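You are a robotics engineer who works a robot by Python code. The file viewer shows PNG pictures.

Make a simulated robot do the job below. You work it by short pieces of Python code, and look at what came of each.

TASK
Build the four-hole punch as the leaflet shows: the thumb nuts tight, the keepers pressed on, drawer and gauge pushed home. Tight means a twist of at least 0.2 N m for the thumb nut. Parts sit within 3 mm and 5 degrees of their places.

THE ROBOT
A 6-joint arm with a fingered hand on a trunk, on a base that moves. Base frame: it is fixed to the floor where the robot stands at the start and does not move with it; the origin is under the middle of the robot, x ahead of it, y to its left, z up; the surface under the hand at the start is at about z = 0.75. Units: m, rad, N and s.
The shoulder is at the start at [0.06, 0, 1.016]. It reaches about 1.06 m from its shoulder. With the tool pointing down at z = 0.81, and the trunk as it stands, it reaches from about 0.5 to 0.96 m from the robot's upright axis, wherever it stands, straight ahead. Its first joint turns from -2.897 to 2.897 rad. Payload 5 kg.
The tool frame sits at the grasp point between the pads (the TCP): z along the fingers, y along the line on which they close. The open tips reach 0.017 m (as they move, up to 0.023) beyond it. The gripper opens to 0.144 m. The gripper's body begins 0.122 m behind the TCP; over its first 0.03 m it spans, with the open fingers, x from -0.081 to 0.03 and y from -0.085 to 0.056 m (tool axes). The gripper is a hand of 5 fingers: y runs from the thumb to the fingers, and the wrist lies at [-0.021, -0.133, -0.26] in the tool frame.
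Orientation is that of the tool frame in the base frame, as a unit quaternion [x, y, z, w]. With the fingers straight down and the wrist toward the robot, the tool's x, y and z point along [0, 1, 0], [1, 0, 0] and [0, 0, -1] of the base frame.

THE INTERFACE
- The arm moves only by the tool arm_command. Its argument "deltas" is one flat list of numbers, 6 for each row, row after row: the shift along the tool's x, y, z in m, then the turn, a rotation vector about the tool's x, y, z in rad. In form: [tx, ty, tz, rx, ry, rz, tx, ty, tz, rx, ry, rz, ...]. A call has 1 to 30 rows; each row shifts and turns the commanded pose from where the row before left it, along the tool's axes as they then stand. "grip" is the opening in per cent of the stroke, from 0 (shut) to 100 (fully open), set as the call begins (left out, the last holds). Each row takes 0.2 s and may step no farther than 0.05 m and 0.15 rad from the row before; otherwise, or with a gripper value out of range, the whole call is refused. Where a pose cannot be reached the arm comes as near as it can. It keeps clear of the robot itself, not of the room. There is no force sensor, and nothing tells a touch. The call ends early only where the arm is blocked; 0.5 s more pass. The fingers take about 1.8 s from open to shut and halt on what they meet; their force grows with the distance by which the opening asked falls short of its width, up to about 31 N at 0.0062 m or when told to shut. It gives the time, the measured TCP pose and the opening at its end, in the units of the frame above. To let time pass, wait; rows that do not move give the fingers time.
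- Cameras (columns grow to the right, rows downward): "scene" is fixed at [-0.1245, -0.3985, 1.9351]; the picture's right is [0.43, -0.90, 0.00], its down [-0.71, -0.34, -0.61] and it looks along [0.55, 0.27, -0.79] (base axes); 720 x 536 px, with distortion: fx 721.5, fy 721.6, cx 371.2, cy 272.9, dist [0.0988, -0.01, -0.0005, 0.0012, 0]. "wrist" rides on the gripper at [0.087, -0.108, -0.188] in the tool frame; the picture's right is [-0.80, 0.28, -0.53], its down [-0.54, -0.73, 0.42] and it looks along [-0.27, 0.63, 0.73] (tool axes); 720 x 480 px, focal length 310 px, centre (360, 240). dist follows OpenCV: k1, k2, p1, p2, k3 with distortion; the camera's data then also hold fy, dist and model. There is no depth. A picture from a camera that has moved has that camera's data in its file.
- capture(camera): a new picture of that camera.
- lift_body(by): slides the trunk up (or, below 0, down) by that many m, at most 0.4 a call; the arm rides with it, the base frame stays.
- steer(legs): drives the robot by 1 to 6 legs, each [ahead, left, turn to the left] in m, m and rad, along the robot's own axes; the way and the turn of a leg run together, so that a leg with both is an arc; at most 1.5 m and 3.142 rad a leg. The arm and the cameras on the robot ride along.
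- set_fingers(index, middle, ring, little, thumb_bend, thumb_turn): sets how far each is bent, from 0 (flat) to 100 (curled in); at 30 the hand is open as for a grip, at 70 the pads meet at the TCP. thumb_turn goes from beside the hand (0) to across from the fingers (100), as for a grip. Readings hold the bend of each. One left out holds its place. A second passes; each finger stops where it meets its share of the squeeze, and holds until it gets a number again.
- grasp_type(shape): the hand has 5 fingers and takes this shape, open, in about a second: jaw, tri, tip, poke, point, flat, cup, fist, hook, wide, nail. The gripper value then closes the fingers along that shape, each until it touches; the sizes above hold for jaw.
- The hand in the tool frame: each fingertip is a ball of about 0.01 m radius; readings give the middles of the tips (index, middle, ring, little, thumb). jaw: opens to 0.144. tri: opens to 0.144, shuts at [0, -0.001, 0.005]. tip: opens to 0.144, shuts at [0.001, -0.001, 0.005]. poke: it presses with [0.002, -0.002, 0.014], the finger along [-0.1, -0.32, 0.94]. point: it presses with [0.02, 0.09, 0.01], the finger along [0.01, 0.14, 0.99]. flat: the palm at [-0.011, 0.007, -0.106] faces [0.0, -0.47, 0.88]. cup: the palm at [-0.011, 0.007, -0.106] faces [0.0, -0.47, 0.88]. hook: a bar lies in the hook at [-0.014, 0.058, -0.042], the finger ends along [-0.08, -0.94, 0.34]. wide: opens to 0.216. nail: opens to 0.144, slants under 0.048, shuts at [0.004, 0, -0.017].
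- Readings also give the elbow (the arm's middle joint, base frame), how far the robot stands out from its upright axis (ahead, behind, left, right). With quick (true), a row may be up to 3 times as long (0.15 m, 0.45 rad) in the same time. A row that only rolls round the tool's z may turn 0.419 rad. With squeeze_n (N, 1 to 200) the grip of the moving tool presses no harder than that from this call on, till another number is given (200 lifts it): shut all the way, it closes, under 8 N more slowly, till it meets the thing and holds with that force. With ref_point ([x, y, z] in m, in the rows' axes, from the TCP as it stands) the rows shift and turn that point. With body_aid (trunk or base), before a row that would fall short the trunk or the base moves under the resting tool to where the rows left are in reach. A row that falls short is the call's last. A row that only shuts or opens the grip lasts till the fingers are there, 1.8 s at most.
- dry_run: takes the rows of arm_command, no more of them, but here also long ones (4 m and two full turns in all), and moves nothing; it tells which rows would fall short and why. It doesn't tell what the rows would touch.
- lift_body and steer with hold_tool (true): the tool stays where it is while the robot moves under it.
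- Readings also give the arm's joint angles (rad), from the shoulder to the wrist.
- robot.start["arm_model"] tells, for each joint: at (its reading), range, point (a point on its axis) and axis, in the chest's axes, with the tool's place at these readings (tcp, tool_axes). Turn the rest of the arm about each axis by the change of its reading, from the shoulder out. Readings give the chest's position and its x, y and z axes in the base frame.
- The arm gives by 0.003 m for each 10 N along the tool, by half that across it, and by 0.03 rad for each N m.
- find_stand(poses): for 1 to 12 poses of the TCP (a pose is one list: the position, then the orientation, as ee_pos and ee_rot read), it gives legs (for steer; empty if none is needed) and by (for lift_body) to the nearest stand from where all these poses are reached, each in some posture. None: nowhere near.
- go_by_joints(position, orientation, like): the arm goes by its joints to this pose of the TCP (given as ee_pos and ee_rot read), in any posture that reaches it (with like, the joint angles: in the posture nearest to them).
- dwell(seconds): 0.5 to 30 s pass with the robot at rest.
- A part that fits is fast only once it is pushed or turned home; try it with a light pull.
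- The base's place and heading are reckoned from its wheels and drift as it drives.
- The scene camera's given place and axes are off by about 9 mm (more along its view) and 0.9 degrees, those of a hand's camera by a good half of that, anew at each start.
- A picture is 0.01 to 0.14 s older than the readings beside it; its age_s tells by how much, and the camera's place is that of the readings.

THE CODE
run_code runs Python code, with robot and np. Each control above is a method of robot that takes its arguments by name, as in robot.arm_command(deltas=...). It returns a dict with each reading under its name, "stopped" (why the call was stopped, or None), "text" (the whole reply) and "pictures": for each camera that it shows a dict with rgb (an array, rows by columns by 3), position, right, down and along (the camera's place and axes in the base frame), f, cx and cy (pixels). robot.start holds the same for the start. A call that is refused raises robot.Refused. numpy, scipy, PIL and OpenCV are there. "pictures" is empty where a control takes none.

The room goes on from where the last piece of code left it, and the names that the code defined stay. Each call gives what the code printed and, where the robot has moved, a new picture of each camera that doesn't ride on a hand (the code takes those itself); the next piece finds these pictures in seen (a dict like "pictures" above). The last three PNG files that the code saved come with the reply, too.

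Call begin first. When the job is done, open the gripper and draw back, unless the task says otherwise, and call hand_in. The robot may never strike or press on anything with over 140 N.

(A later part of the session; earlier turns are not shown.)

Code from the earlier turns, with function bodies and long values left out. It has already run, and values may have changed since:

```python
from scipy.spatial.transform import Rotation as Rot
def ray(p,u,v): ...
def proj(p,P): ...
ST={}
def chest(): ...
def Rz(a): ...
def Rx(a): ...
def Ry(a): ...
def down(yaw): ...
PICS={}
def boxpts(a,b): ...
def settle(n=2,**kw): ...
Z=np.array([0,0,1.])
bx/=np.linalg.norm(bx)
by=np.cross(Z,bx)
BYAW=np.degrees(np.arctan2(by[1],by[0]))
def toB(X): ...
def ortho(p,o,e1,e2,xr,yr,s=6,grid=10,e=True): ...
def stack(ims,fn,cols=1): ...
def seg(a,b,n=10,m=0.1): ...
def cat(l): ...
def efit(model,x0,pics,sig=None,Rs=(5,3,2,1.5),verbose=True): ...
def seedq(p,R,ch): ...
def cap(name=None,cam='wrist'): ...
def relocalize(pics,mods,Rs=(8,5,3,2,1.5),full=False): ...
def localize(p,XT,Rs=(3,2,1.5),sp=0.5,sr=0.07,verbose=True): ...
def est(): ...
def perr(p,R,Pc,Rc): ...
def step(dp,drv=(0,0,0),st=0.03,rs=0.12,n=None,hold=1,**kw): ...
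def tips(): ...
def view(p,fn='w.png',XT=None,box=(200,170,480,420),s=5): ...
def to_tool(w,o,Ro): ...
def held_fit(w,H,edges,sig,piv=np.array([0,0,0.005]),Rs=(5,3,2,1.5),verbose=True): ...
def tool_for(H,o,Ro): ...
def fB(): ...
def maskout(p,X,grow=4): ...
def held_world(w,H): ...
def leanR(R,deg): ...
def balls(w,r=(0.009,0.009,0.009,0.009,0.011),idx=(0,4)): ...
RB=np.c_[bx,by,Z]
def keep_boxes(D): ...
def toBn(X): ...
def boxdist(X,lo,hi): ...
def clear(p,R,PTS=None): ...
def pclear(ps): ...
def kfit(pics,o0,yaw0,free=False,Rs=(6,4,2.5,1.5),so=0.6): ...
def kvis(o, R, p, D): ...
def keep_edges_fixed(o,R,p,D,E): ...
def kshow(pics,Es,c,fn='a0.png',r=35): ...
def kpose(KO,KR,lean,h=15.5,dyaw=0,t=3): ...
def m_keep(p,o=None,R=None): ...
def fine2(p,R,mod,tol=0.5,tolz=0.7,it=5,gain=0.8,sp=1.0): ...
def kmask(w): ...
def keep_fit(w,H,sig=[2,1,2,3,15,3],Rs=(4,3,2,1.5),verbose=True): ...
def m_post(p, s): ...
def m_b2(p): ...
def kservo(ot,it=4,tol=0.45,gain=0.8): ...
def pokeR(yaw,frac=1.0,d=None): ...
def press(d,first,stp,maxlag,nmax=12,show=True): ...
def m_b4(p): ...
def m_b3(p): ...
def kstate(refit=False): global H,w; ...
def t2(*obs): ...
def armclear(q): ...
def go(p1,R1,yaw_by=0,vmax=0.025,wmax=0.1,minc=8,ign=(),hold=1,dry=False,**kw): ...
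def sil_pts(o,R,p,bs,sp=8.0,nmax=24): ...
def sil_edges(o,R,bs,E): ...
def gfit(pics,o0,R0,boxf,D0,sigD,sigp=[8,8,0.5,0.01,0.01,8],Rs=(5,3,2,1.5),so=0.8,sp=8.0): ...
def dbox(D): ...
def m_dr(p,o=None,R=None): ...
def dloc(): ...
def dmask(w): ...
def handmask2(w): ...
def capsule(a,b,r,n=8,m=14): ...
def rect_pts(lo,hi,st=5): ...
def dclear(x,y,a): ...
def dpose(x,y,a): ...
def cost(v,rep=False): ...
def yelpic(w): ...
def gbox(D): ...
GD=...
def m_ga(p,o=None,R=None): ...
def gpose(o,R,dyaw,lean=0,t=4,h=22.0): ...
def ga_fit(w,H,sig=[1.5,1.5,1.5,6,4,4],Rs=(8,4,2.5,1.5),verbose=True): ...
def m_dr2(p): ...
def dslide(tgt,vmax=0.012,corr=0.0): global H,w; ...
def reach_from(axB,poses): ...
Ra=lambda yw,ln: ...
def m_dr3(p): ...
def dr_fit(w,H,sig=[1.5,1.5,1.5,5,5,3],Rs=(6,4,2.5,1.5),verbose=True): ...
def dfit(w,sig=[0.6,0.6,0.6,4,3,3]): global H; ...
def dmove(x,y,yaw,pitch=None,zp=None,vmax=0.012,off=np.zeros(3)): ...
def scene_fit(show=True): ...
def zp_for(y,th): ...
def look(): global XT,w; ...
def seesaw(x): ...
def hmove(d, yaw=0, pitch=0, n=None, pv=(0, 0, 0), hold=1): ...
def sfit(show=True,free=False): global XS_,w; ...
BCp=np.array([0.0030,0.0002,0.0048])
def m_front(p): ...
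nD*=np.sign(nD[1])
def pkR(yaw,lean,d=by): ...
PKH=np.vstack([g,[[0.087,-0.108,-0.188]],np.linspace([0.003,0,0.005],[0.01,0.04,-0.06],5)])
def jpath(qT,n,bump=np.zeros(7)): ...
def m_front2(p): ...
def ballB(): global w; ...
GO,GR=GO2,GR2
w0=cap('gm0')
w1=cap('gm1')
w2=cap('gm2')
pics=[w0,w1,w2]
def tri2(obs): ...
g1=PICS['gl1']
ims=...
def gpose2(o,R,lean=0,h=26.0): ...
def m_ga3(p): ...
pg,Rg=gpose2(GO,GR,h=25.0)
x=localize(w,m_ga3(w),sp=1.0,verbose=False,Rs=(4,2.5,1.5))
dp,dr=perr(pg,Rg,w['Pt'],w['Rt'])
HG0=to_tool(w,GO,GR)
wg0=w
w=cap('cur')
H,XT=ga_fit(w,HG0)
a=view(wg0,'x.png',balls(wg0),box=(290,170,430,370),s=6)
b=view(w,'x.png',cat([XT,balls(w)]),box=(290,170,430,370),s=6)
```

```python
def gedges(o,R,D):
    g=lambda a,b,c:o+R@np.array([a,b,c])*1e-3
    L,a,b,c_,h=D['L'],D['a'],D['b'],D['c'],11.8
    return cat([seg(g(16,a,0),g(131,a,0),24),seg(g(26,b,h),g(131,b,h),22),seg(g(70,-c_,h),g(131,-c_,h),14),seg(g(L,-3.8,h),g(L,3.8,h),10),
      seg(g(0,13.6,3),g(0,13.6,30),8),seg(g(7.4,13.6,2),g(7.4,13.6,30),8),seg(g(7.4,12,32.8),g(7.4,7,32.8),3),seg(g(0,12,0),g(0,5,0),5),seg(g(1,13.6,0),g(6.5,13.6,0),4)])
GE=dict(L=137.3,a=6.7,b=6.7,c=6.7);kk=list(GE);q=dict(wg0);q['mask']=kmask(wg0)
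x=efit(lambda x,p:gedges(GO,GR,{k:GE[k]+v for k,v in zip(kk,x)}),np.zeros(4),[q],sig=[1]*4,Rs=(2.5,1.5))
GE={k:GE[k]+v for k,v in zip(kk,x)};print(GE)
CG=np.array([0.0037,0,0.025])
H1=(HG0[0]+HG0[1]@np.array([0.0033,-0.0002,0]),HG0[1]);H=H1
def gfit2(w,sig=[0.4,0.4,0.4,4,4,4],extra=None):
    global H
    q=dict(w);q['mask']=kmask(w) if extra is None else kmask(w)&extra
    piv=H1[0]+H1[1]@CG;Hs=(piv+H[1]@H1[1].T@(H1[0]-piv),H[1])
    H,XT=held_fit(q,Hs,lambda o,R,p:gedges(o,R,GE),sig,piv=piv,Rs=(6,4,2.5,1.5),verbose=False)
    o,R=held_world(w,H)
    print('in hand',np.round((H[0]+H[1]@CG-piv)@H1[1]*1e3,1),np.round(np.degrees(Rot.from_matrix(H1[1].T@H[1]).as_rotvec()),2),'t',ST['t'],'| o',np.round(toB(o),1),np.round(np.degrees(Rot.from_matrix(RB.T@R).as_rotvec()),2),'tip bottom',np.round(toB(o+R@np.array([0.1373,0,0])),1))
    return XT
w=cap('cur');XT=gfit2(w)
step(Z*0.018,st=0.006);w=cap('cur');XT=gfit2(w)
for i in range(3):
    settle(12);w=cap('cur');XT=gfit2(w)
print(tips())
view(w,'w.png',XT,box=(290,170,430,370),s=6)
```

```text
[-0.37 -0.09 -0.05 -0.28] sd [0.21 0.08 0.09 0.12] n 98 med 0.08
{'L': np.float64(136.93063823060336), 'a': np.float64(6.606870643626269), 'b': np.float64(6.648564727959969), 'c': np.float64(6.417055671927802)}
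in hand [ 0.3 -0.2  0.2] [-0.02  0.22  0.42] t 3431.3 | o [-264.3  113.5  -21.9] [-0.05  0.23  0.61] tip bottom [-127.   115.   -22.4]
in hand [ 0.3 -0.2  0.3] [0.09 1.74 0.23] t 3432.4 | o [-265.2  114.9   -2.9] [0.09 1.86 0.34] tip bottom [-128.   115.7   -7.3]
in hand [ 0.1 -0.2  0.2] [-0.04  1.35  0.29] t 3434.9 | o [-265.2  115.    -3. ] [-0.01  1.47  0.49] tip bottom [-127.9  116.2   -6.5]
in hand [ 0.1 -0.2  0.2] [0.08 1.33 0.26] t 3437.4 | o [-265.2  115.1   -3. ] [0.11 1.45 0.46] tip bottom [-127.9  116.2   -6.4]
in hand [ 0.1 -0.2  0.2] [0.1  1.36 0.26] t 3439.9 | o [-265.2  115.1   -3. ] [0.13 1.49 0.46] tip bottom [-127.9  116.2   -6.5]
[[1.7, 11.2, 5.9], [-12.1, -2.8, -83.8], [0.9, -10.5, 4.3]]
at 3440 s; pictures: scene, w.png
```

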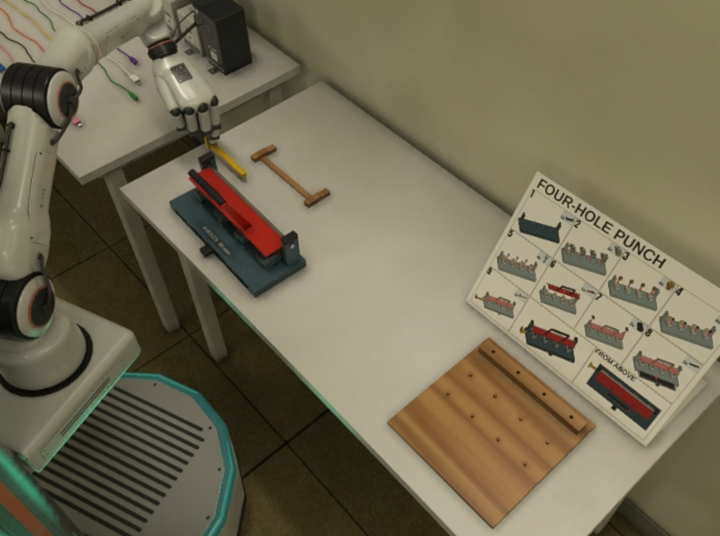

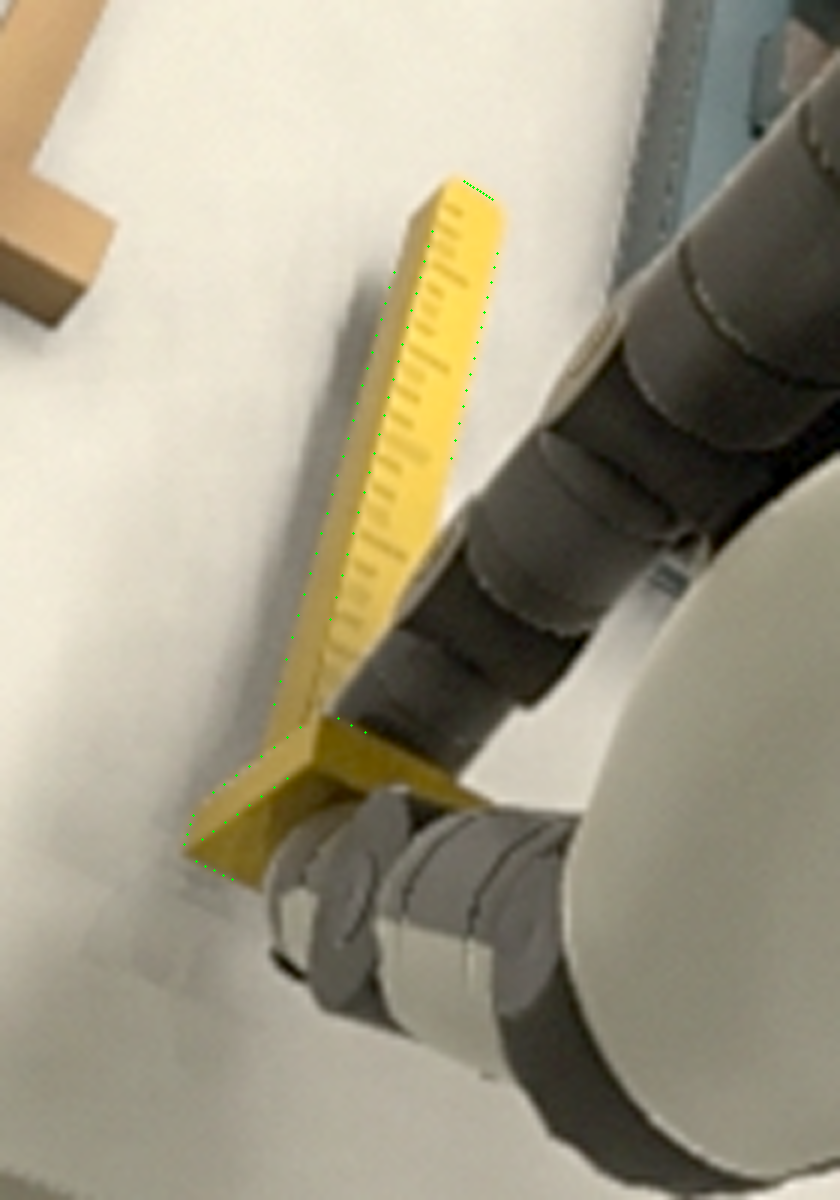

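```python
TIP=np.array([0.1373,0,0])
def gtarget(tipB,pitch=0,yaw=0):
    R=Rz(yaw)@RB@Ry(pitch);o=fB()(*tipB)-R@TIP;return tool_for(H,o,R)
go(*gtarget((-180,115,-6),1.5),vmax=0.015,ign=('table',))
go(*gtarget((-180,32.3,-8),1.5),vmax=0.015,ign=('table',))
go(*gtarget((-175,32.3,-15),1.5),vmax=0.008,ign=('table',))
w=cap('cur');XT=gfit2(w)
f=fB()
def slot_e(): 
    f=fB();return cat([seg(f(-165,25,-4.2),f(-165,39.7,-4.2),6),seg(f(-165,39.7,-4.2),f(-165,39.7,-17.8),6),seg(f(-165,25,-4.2),f(-165,25,-17.8),6),seg(f(-165,25,-17.8),f(-165,39.7,-17.8),6)])
a=view(w,'x.png',None,box=(320,130,430,250),s=8);b=view(w,'x.png',cat([XT,m_b3(w),slot_e()]),box=(320,130,430,250),s=8);stack([a,b],'w.png',2)
view(w,'x.png',cat([XT,m_b3(w),slot_e()]),box=(200,0,600,400),s=3)
```

```text
go n 6 e 0.0000 dq 0.07 q5 2.21 {'wall': 256, 'leaf': 684, 'stand': 682, 'handle': 155, 'table': 32, 'arm': 191}
go n 9 e 0.0000 dq 0.07 q5 2.23 {'wall': 258, 'leaf': 737, 'stand': 734, 'handle': 202, 'table': 31, 'arm': 195}
go n 2 e 0.0000 dq 0.02 q5 2.19 {'wall': 338, 'leaf': 747, 'stand': 746, 'handle': 197, 'table': 24, 'arm': 196}
in hand [-0.  -0.1  0.1] [-0.56  0.69  0.9 ] t 3444.2 | o [-312.6   32.1  -12. ] [-0.8   1.16  0.7 ] tip bottom [-175.3   33.8  -14.8]
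at 3444 s; pictures: scene, w.png, x.png
```

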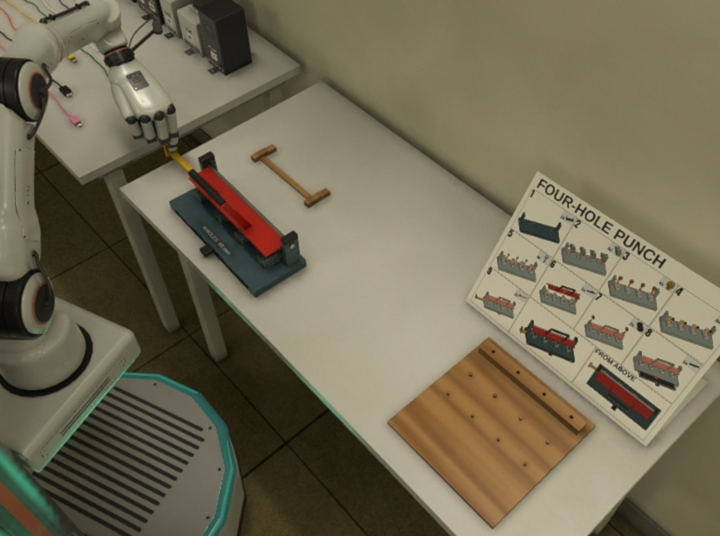

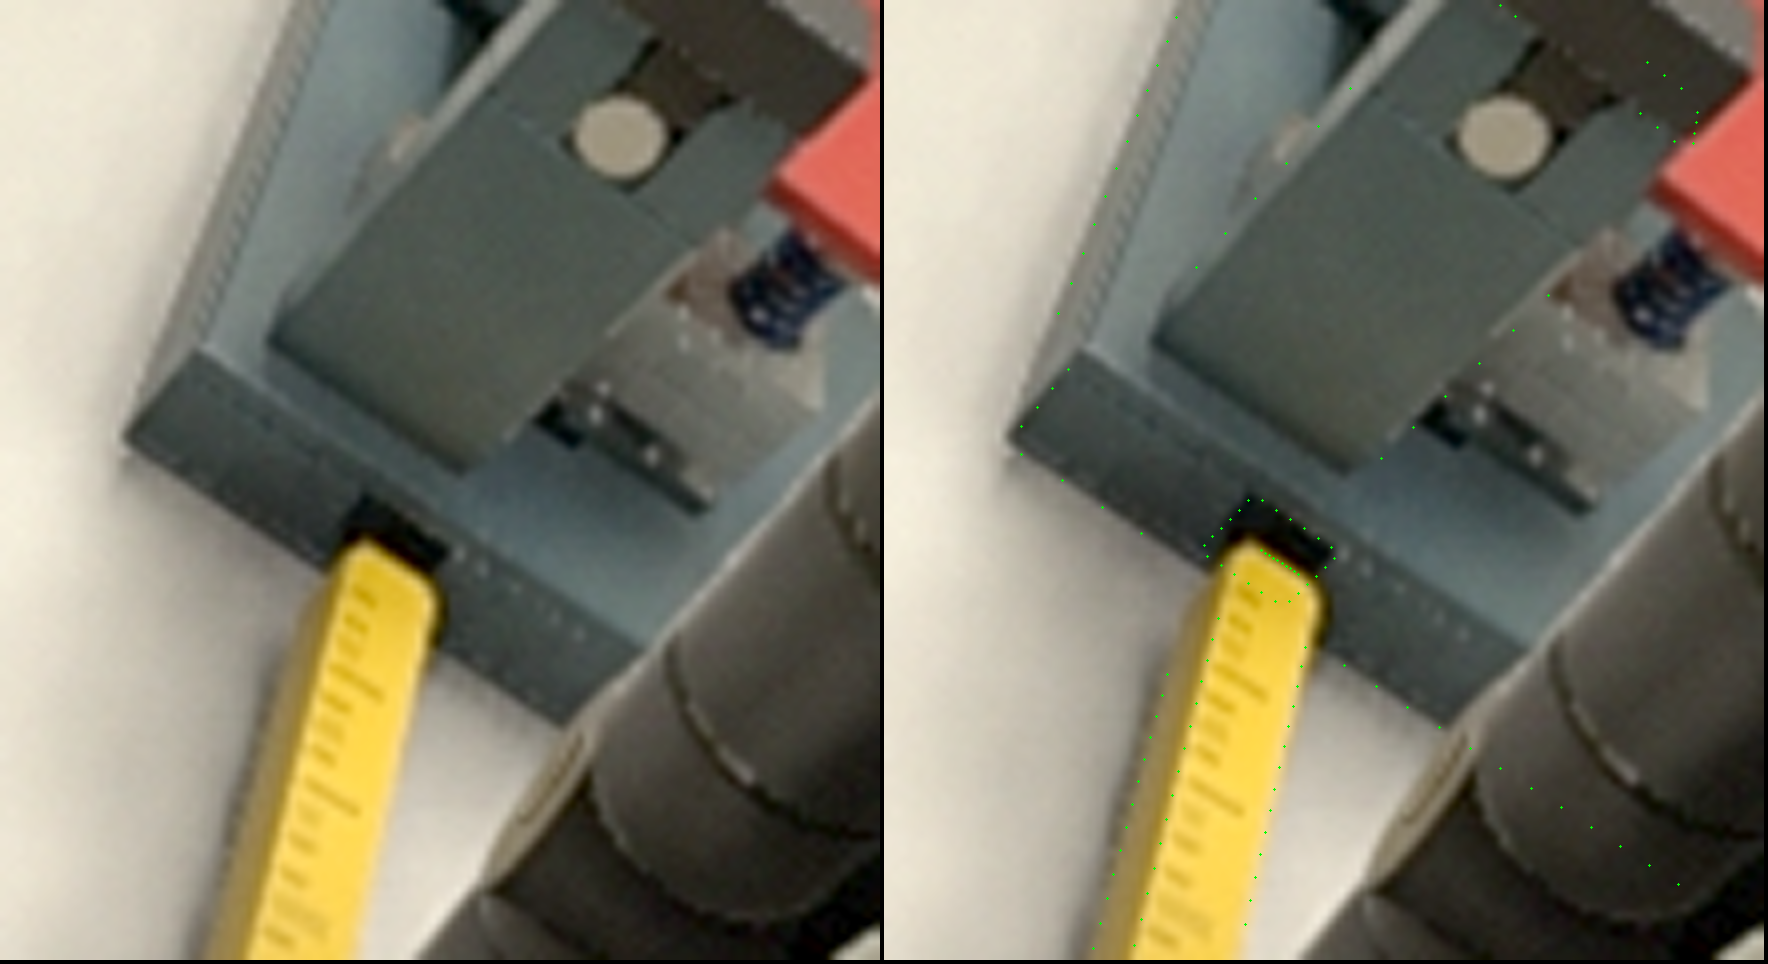

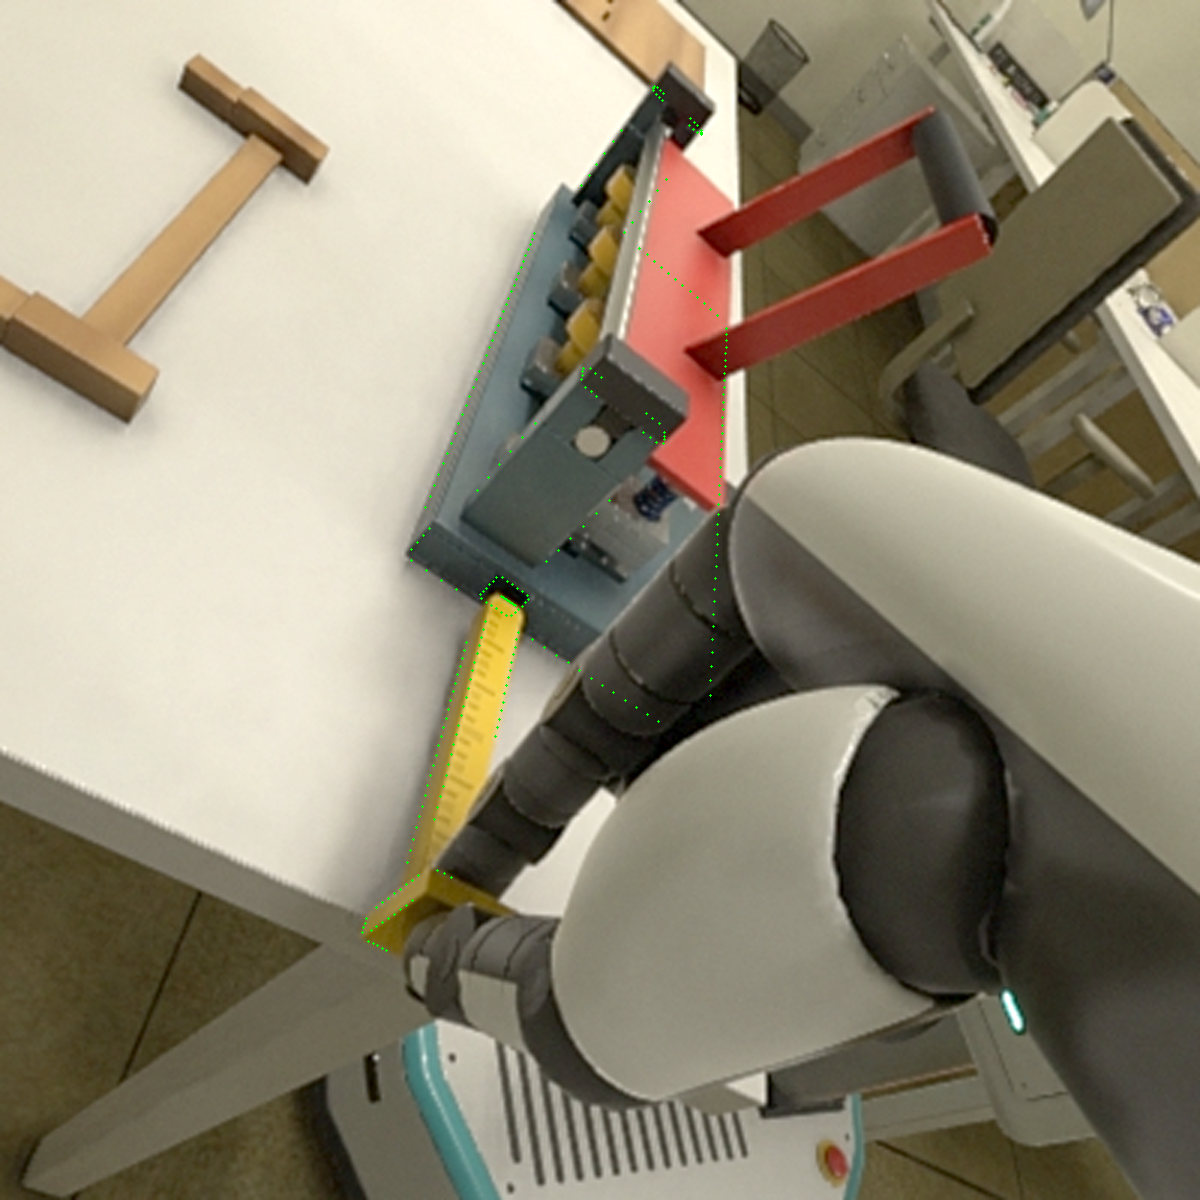

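```python
from scipy.ndimage import map_coordinates,gaussian_filter1d,gaussian_filter
from scipy.optimize import least_squares,minimize
def gprof(p,o,R,xs,ys=(2.8,3.8,4.8)):
    g=p['rgb'][...,1].astype(float);out=[]
    for y in ys:
        uv=proj(p,o+np.c_[xs,np.full_like(xs,y),np.full_like(xs,11.8)]@R.T*1e-3);out.append(map_coordinates(g,[uv[:,1],uv[:,0]],order=3))
    a=np.log(np.mean(out,0));return gaussian_filter1d(a,3)-gaussian_filter1d(a,14)
xs=np.arange(22,133,0.25)
def mark_shift(p,o,R,rng):
    m=(xs>=rng[0])&(xs<=rng[1]);best=[]
    for d in np.arange(-2.4,2.41,0.1):
        a=gprof(p,o,R,xs+d)[m];best.append((np.corrcoef(a,REFP[m])[0,1],d))
    return max(best)
REFP=gprof(wg0,GO,GR,xs)
o,R=held_world(w,H)
for rng in[(26,60),(60,95),(95,130)]: print(rng,np.round(mark_shift(w,o,R,rng),2))
def m_left(p):
    f=fB();p['mask']=kmask(p);o,R=held_world(p,H)
    maskout(p,o+boxpts([0,-7,0],[138,7,12])*1e-3@R.T,2)
    return cat([seg(f(-165,44,0.5),f(-165,68,0.5),10),seg(f(-165,0,0.5),f(-165,44,0.5),16),seg(f(-165,45,-20.8),f(-165,69,-20.8),10),seg(f(-165,-10,-20.8),f(-165,15,-20.8),10),seg(f(-165,70,-19),f(-165,70,-1),8),seg(f(-160,70,-20.8),f(60,70,-20.8),24),
      seg(f(-157.8,28.15,3),f(-157.8,28.15,45),12),seg(f(-157.8,61.8,3),f(-157.8,61.8,45),12),seg(f(-157.8,30,0.5),f(-157.8,60,0.5),10),seg(f(-165,26,-4.3),f(-165,39,-4.3),8),seg(f(-165,39.6,-5),f(-165,39.6,-9),3),seg(f(-165,25,-5),f(-165,25,-8),3)])
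x=localize(w,m_left(w),sp=0.8);print(np.round(x[:3]@RB,2));XT=gfit2(w)
A=ortho(wg0,GO+Z*0.0118,GR[:,0],GR[:,1],(0,145),(-10,10),s=12,grid=10);o,R=held_world(w,H)
B_=ortho(w,o+R[:,2]*0.0118,R[:,0],R[:,1],(0,145),(-10,10),s=12,grid=10)
C_=ortho(w,fB()(-165,0,0),-by,Z,(-75,10),(-30,8),s=20,grid=5)
stack([A,B_,C_],'w.png',1)
```

```text
(26, 60) [ 0.84 -0.3 ]
(60, 95) [ 0.98 -0.5 ]
(95, 130) [ 0.99 -0.9 ]
[-0.8   0.36 -0.1   0.01 -0.01 -0.02] sd [0.38 0.45 0.46 0.07 0.07 0.05] n 124 med 0.16
[-0.01 -0.88 -0.1 ]
in hand [-0.  -0.1  0.1] [-0.58  0.69  0.89] t 3444.2 | o [-312.6   31.2  -12.1] [-0.82  1.17  0.68] tip bottom [-175.3   32.8  -14.9]
at 3444 s; pictures: none, as the robot has not moved
```

```python
def gmeasure(show=False):
    global w,XT
    w=cap('cur');x=localize(w,m_left(w),sp=0.8,verbose=False);XT=gfit2(w);o,R=held_world(w,H)
    s1=mark_shift(w,o,R,(40,80));s2=mark_shift(w,o,R,(95,130));sh=s2[1]+(s2[1]-s1[1])*25/52
    t=toB(o+R@TIP)+np.array([0,0.36,0.86])*sh
    print('marks',np.round(s1,2),np.round(s2,2),'=> tip',np.round(t,1))
    if show:
        a=view(w,'x.png',None,box=(340,160,410,240),s=12);b=view(w,'x.png',cat([XT,slot_e()]),box=(340,160,410,240),s=12);stack([a,b],'x.png',2)
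    return t
t=gmeasure()
for i in range(3):
    d=np.array([-168.5,32.3,-17.0])-t
    if i>0 and abs(d[2])<0.35 and abs(d[1])<0.7: break
    step(RB@d*1e-3*(1 if i==0 else 0.8),st=0.002,hold=2);t=gmeasure(True)
```

```text
in hand [ 0.  -0.1  0.1] [-0.41  0.7   0.87] t 3444.2 | o [-312.5   31.3  -12.1] [-0.65  1.19  0.66] tip bottom [-175.3   32.9  -15. ]
marks [ 0.98 -0.4 ] [ 0.99 -0.9 ] => tip [-175.3   32.4  -15.9]
in hand [-0.3  0.  -0. ] [-1.01  0.6   0.91] t 3445.5 | o [-304.8   31.5  -13.5] [-1.15  1.03  0.65] tip bottom [-167.5   33.   -15.9]
marks [ 0.98 -0.1 ] [ 0.98 -0.6 ] => tip [-167.5   32.7  -16.7]
at 3446 s; pictures: scene, x.png
```

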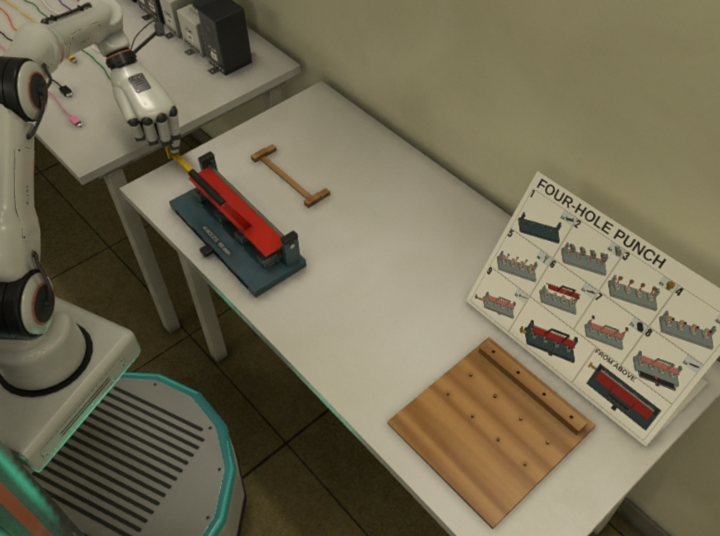

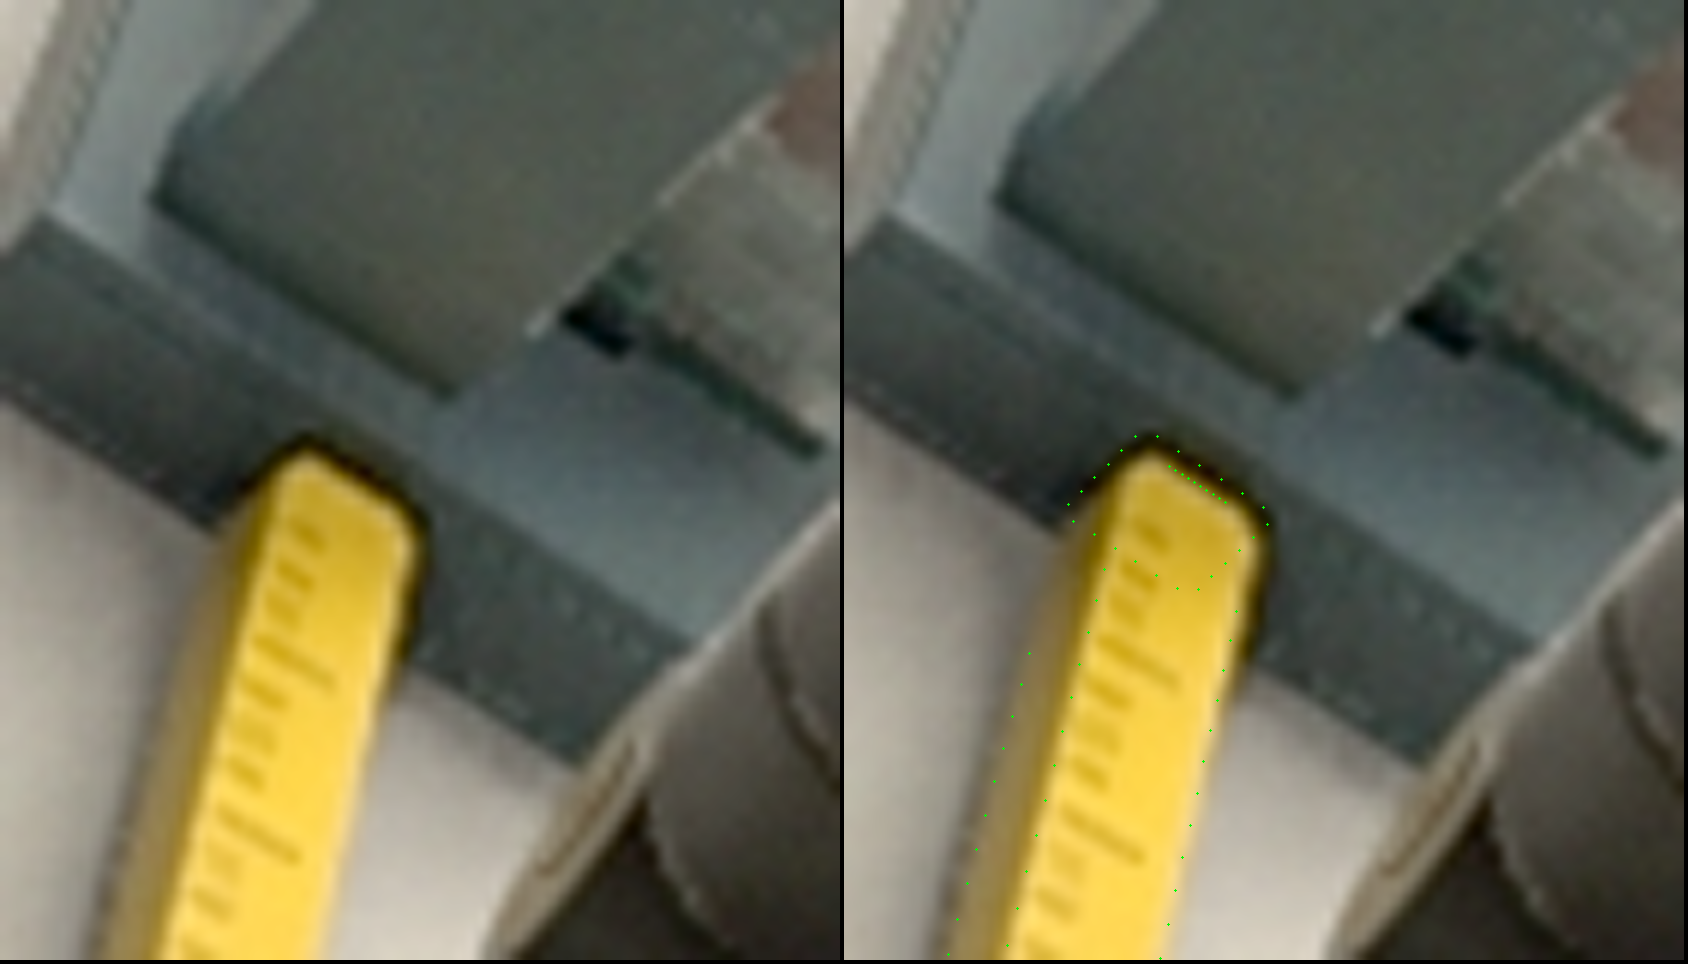

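```python
p0=est()[0];step(RB@np.array([5,-0.2,-0.3])*1e-3,st=0.001,hold=2);print('moved',np.round((est()[0]-p0)@RB*1e3,1),tips())
t=gmeasure(True)
```

```text
moved [ 5.9 -1.7  0.3] [[1.7, 10.5, 5.1], [-12.1, -2.8, -83.8], [-0.2, -10.4, 3.3]]
in hand [ 0.5  0.9 -0.3] [-17.46   1.36   2.88] t 3447.2 | o [-298.6   23.8  -12.4] [-17.66   1.85   2.7 ] tip bottom [-161.5   29.4  -17.8]
marks [0.95 0.3 ] [0.96 1.  ] => tip [-161.5   29.9  -16.6]
at 3447 s; pictures: scene, x.png
```

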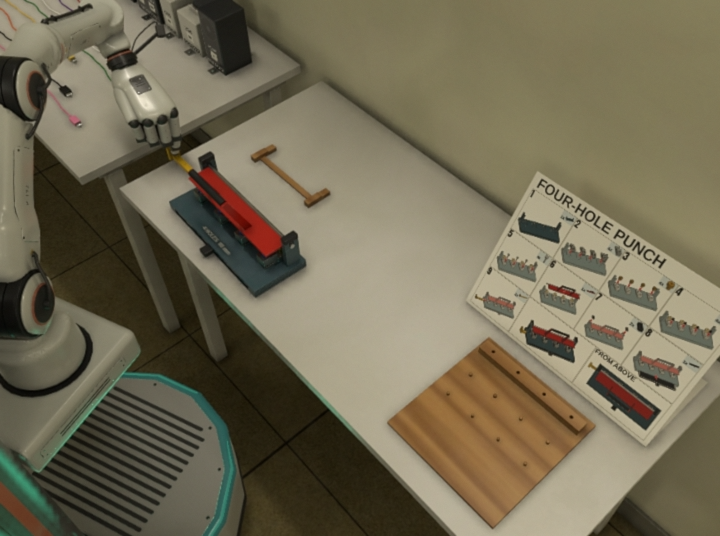

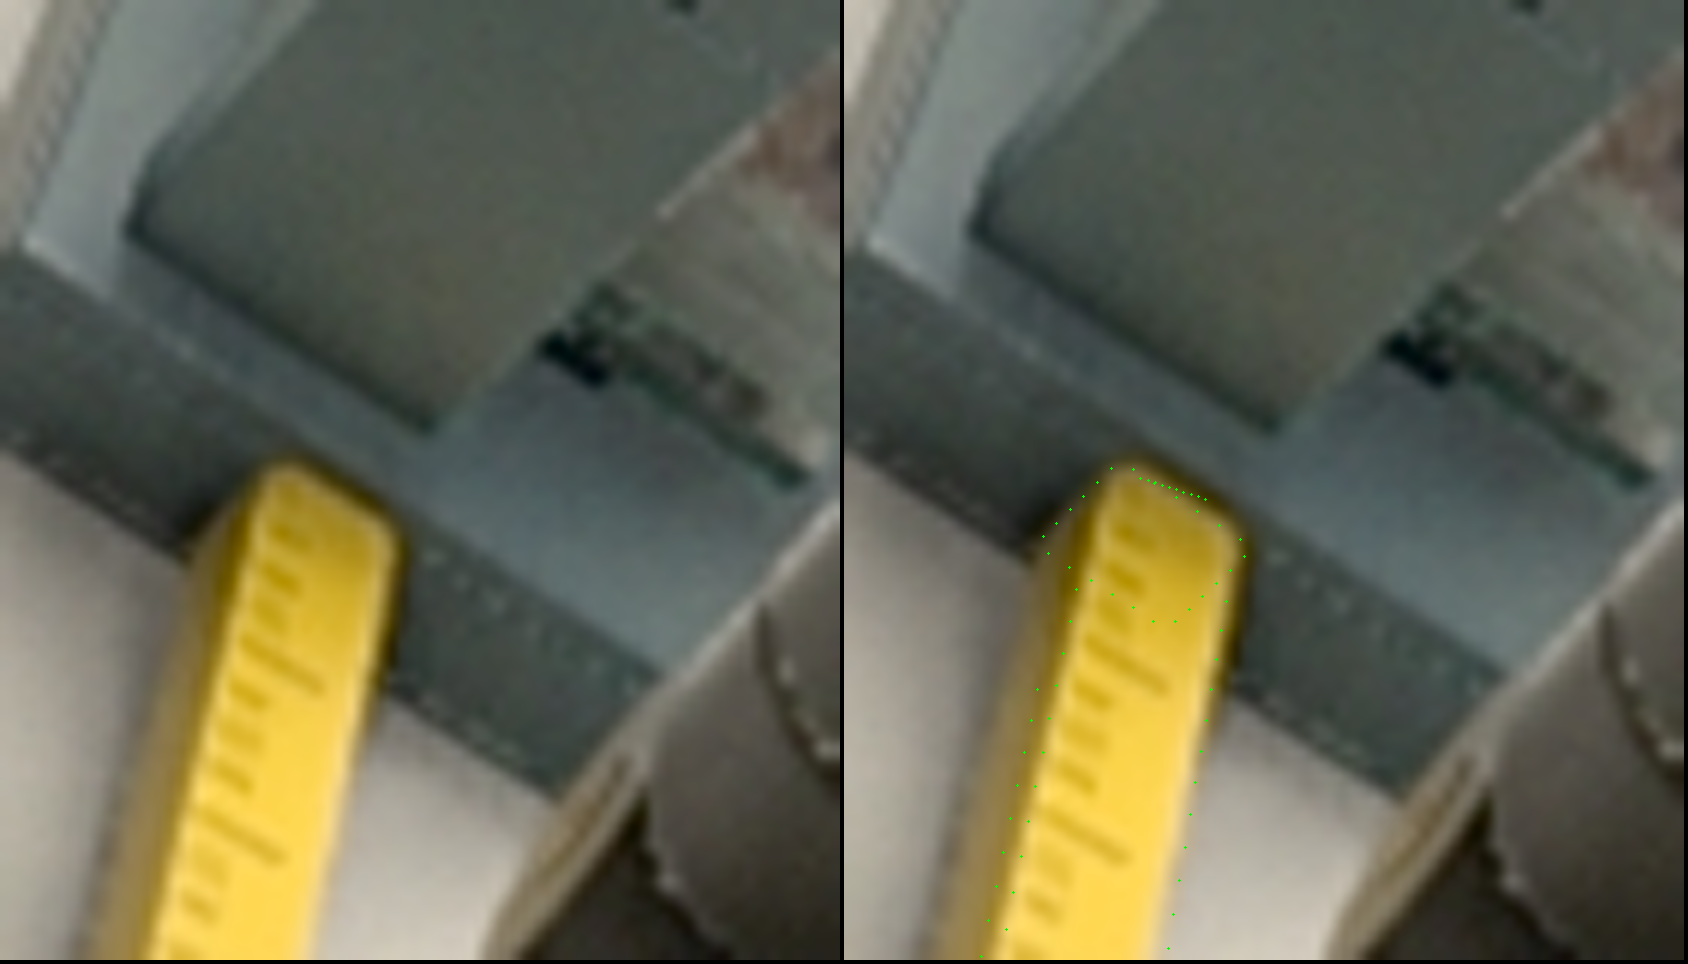

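```python
piv=H1[0]+H1[1]@CG;RH=H1[1]@Rot.from_rotvec(np.radians([-0.5,1.0,0.9])).as_matrix();H=(piv-RH@CG,RH);HGOOD=H
def gedges_in(o,R,D):
    g=lambda a,b,c:o+R@np.array([a,b,c])*1e-3;h=11.8
    e=min(131,-165-toB(o)[0]-6)
    L=[seg(g(16,D['a'],0),g(e,D['a'],0),20),seg(g(26,D['b'],h),g(max(e,28),D['b'],h),18),seg(g(0,13.6,3),g(0,13.6,30),8),seg(g(7.4,13.6,2),g(7.4,13.6,30),8),seg(g(7.4,12,32.8),g(7.4,7,32.8),3),seg(g(0,12,0),g(0,5,0),5),seg(g(1,13.6,0),g(6.5,13.6,0),4)]
    return cat(L)
def gin(show=True):
    global w
    w=cap('cur');x=localize(w,m_left(w),sp=0.8,verbose=False);o,R=held_world(w,H)
    print('o',np.round(toB(o),1),np.round(np.degrees(Rot.from_matrix(RB.T@R).as_rotvec()),2),'tip',np.round(toB(o+R@TIP),1),tips())
    if show: view(w,'w.png',cat([gedges_in(o,R,GE),slot_e()]),box=(290,150,440,340),s=7)
    return o,R
o,R=gin(False)
def gto(x,y=32.3,z=-17.0,pitch=0,yaw=0,st=0.002):
    Rg_=Rz(yaw)@RB@Ry(pitch);p1,R1=tool_for(H,fB()(x,y,z),Rg_);dp,dr=perr(p1,R1,w['Pt'],w['Rt']);p0=est()[0]
    step(dp,dr,st=st,hold=2);print('cmd',np.round(dp@RB*1e3,1),'moved',np.round((est()[0]-p0)@RB*1e3,1))
gto(toB(o)[0]+8,z=-15.6,pitch=0.6);o,R=gin(False)
gto(toB(o)[0]+17,z=-16.8,pitch=0.1,st=0.003);o,R=gin()
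```

```text
o [-299.1   30.3  -13.4] [-0.72  1.46  0.64] tip [-161.8   31.8  -16.9] [[1.7, 10.5, 5.1], [-12.1, -2.8, -83.8], [-0.2, -10.4, 3.3]]
cmd [ 7.5  1.6 -2.3] moved [ 7.   2.  -2.5]
o [-291.4   32.5  -15. ] [0.   0.25 0.15] tip [-154.1   32.8  -15.6] [[1.8, 8.2, 4.4], [-12.1, -2.8, -83.8], [0.1, -8.7, 4.2]]
cmd [16.9 -0.1 -1.8] moved [17.7 -0.6 -1.5]
o [-273.3   32.4  -16.6] [ 0.01  0.25 -0.28] tip [-136.    31.7  -17.2] [[1.8, 8.2, 4.4], [-12.1, -2.8, -83.8], [0.1, -8.7, 4.2]]
at 3450 s; pictures: scene, w.png
```

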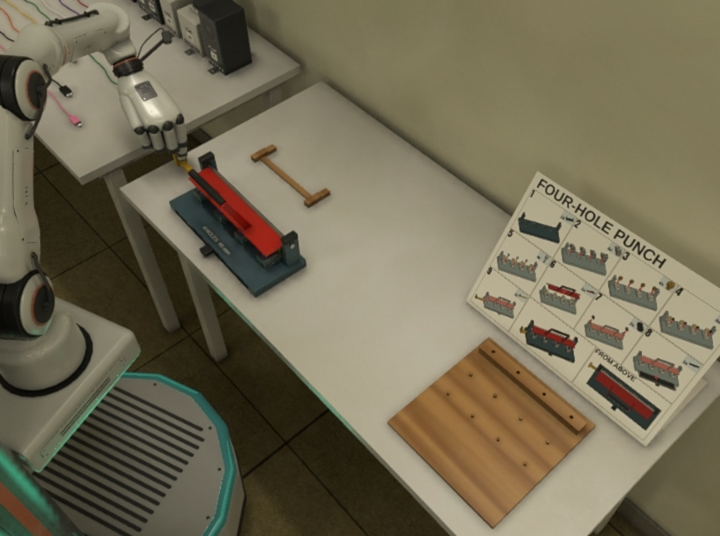

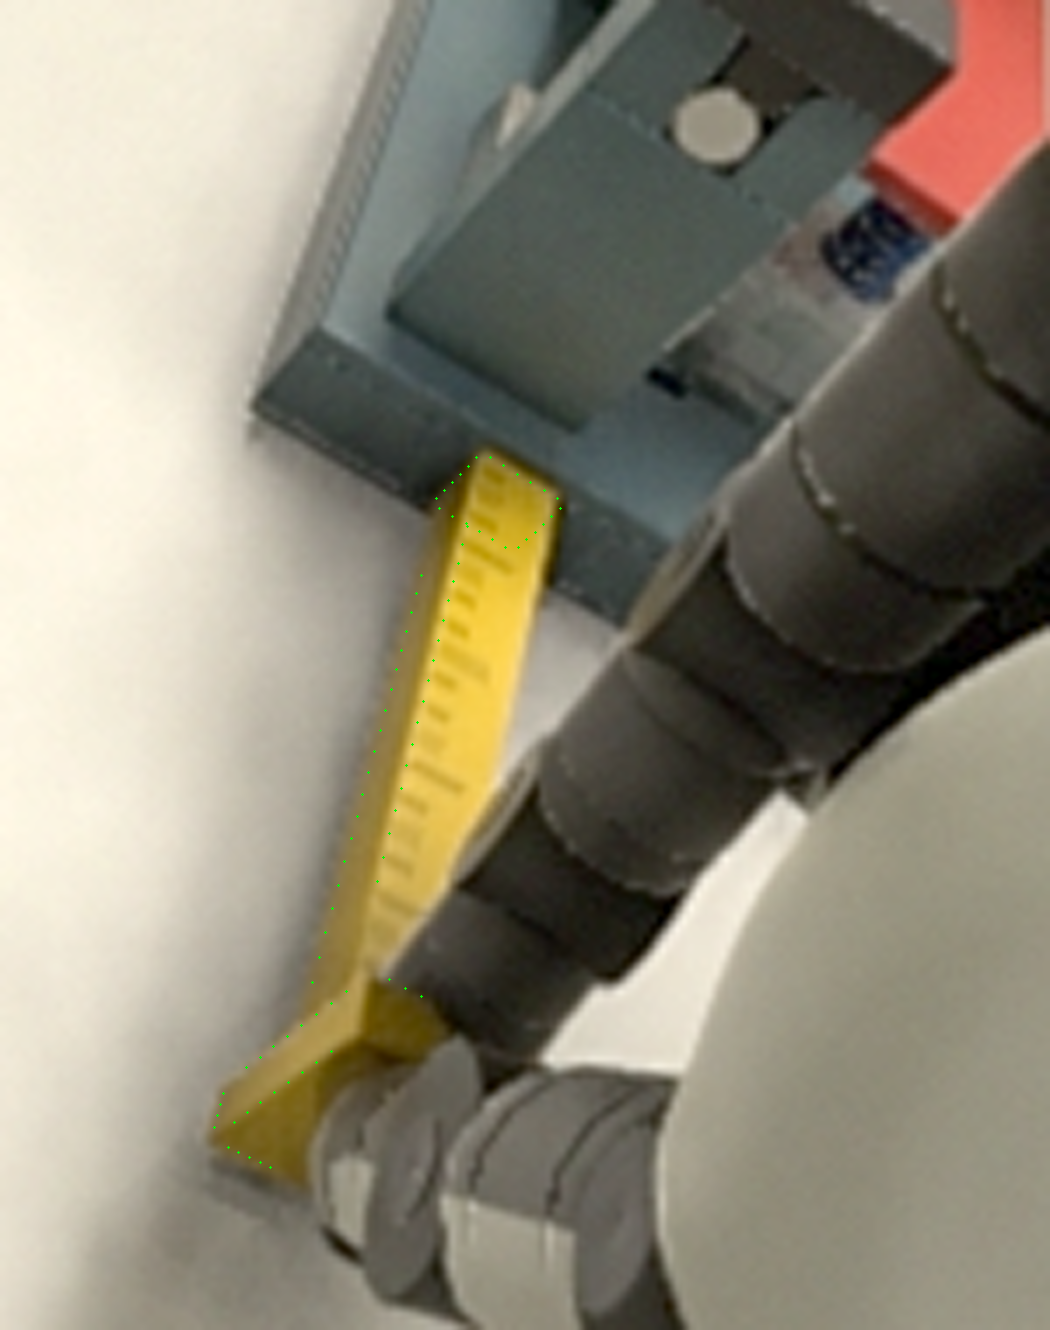

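```python
gto(-255,z=-16.9,st=0.004);o,R=gin(False)
gto(-238,z=-16.9,st=0.004);o,R=gin()
```

```text
cmd [18.1 -0.1 -0.3] moved [17.  -0.  -0.3]
o [-256.3   32.1  -17.9] [-0.06 -0.28  0.18] tip [-119.    32.5  -17.2] [[1.8, 8.2, 4.4], [-12.1, -2.8, -83.8], [0.1, -8.7, 4.2]]
cmd [18.4  0.2  0.9] moved [18.2 -0.3  0.1]
o [-238.2   31.6  -17.6] [-0.02 -0.   -0.06] tip [-100.9   31.5  -17.6] [[1.8, 8.2, 4.4], [-12.1, -2.8, -83.8], [0.1, -8.7, 4.2]]
at 3453 s; pictures: scene, w.png
```

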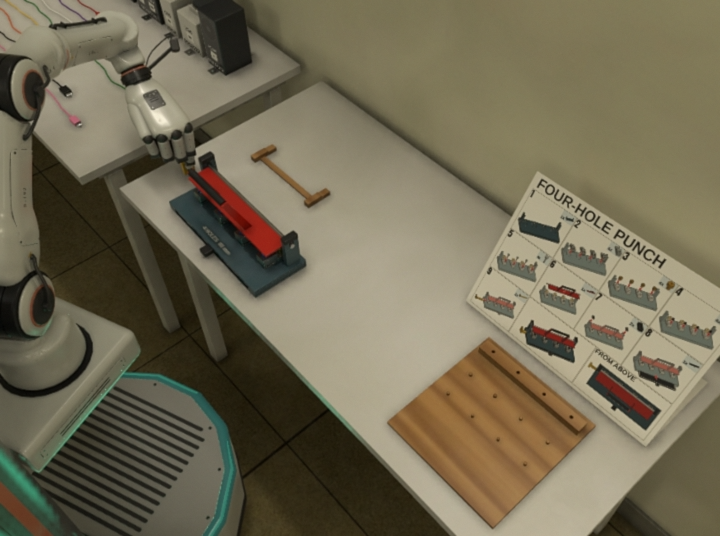

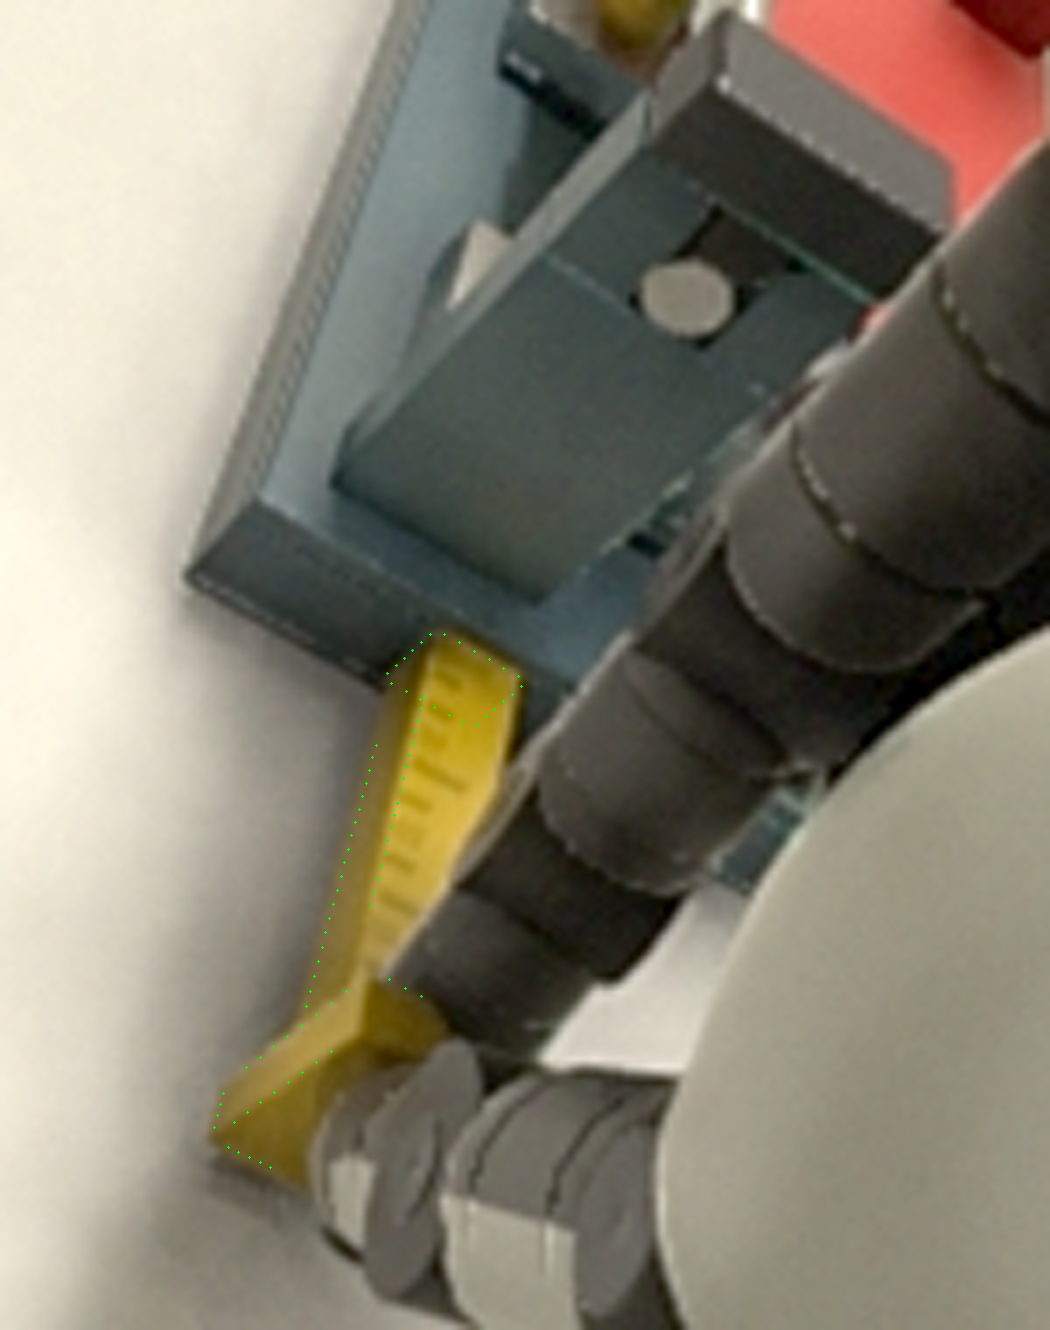

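```python
settle(3,grip=14);settle(1);print(tips())
step(Z*0.028,st=0.007,hold=0);step(Z*0.04-bx*0.03,st=0.015)
w=cap('gin1');x=localize(w,m_b3(w),sp=0.8);GO=fB()(-238,32.3,-17.6);GR=RB
view(w,'w.png',sil_edges(GO,GR,gbox(GD),sil_pts(GO,GR,w,gbox(GD))),box=(220,130,450,380),s=5)
q0=np.array(ST['joint angles']);ch=chest();p0,R0=est()
def postclear(p,R):
    X=toBn(p+PKH@R.T);return boxdist(X,[-166,-60,-22],[165,70,1]),boxdist(X,[-161,-12,0],[160,63,82])
for yw in(-30,-15,0,10):
    for ln in(35,45,55):
        R=pkR(yw,ln,bx);p=fB()(-214,32.3,-6)-R@BCp;q,e=seedq(p,R,ch)
        print(yw,ln,'n.bx %.2f'%(R@nD@bx),np.round(q,2),'e %.3f'%e,np.round(postclear(p,R)),round(clear(p,R,PKH)['table']),round(armclear(q)),'cam',np.round(toB(p+R@np.array([0.087,-0.108,-0.188]))))
```

```text
[[1.2, 20.2, 6.0], [-12.0, -5.1, -66.8], [1.3, -21.0, 4.7]]
[-0.5   0.71  0.1  -0.01  0.06 -0.05] sd [0.27 0.31 0.48 0.06 0.07 0.04] n 75 med 0.11
-30 35 n.bx 0.40 [-0.59  0.5   0.    2.02 -1.86  1.7   1.55] e 0.000 [37.  6.] -9 72 cam [-418.  -78.   41.]
-30 45 n.bx 0.34 [-0.61  0.6   0.    1.95 -1.95  1.86  1.39] e 0.000 [42. 20.] -20 53 cam [-423.  -78.    5.]
-30 55 n.bx 0.28 [-0.62  0.7   0.    1.89 -2.07  2.    1.22] e 0.000 [47. 36.] -29 36 cam [-422.  -78.  -32.]
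-15 35 n.bx 0.20 [-0.55  0.35  0.    2.16 -1.83  1.41  1.52] e 0.000 [30.  1.] 2 94 cam [-391. -111.   60.]
-15 45 n.bx 0.17 [-0.58  0.44  0.    2.09 -1.89  1.56  1.35] e 0.000 [36. 15.] -7 77 cam [-399. -111.   28.]
-15 55 n.bx 0.14 [-0.6   0.54  0.    2.02 -1.96  1.7   1.19] e 0.000 [42. 28.] -14 58 cam [-402. -111.   -4.]
0 35 n.bx -0.01 [-0.47  0.2   0.    2.25 -1.79  1.09  1.43] e 0.000 [32.  0.] 14 83 cam [-357. -133.   83.]
0 45 n.bx -0.01 [-0.52  0.29  0.    2.18 -1.8   1.25  1.26] e 0.000 [40.  9.] 9 100 cam [-371. -133.   57.]
0 55 n.bx -0.01 [-0.56  0.39  0.    2.11 -1.83  1.4   1.09] e 0.000 [45. 17.] 4 87 cam [-379. -133.   29.]
10 35 n.bx -0.16 [-0.4   0.12  0.    2.29 -1.73  0.87  1.33] e 0.000 [31.  0.] 17 73 cam [-333. -142.  100.]
10 45 n.bx -0.13 [-0.46  0.21  0.    2.21 -1.71  1.04  1.14] e 0.000 [39.  0.] 17 89 cam [-350. -142.   78.]
10 55 n.bx -0.11 [-0.51  0.31  0.    2.13 -1.73  1.2   0.97] e 0.000 [46. 10.] 16 106 cam [-362. -142.   53.]
at 3458 s; pictures: scene, w.png
```

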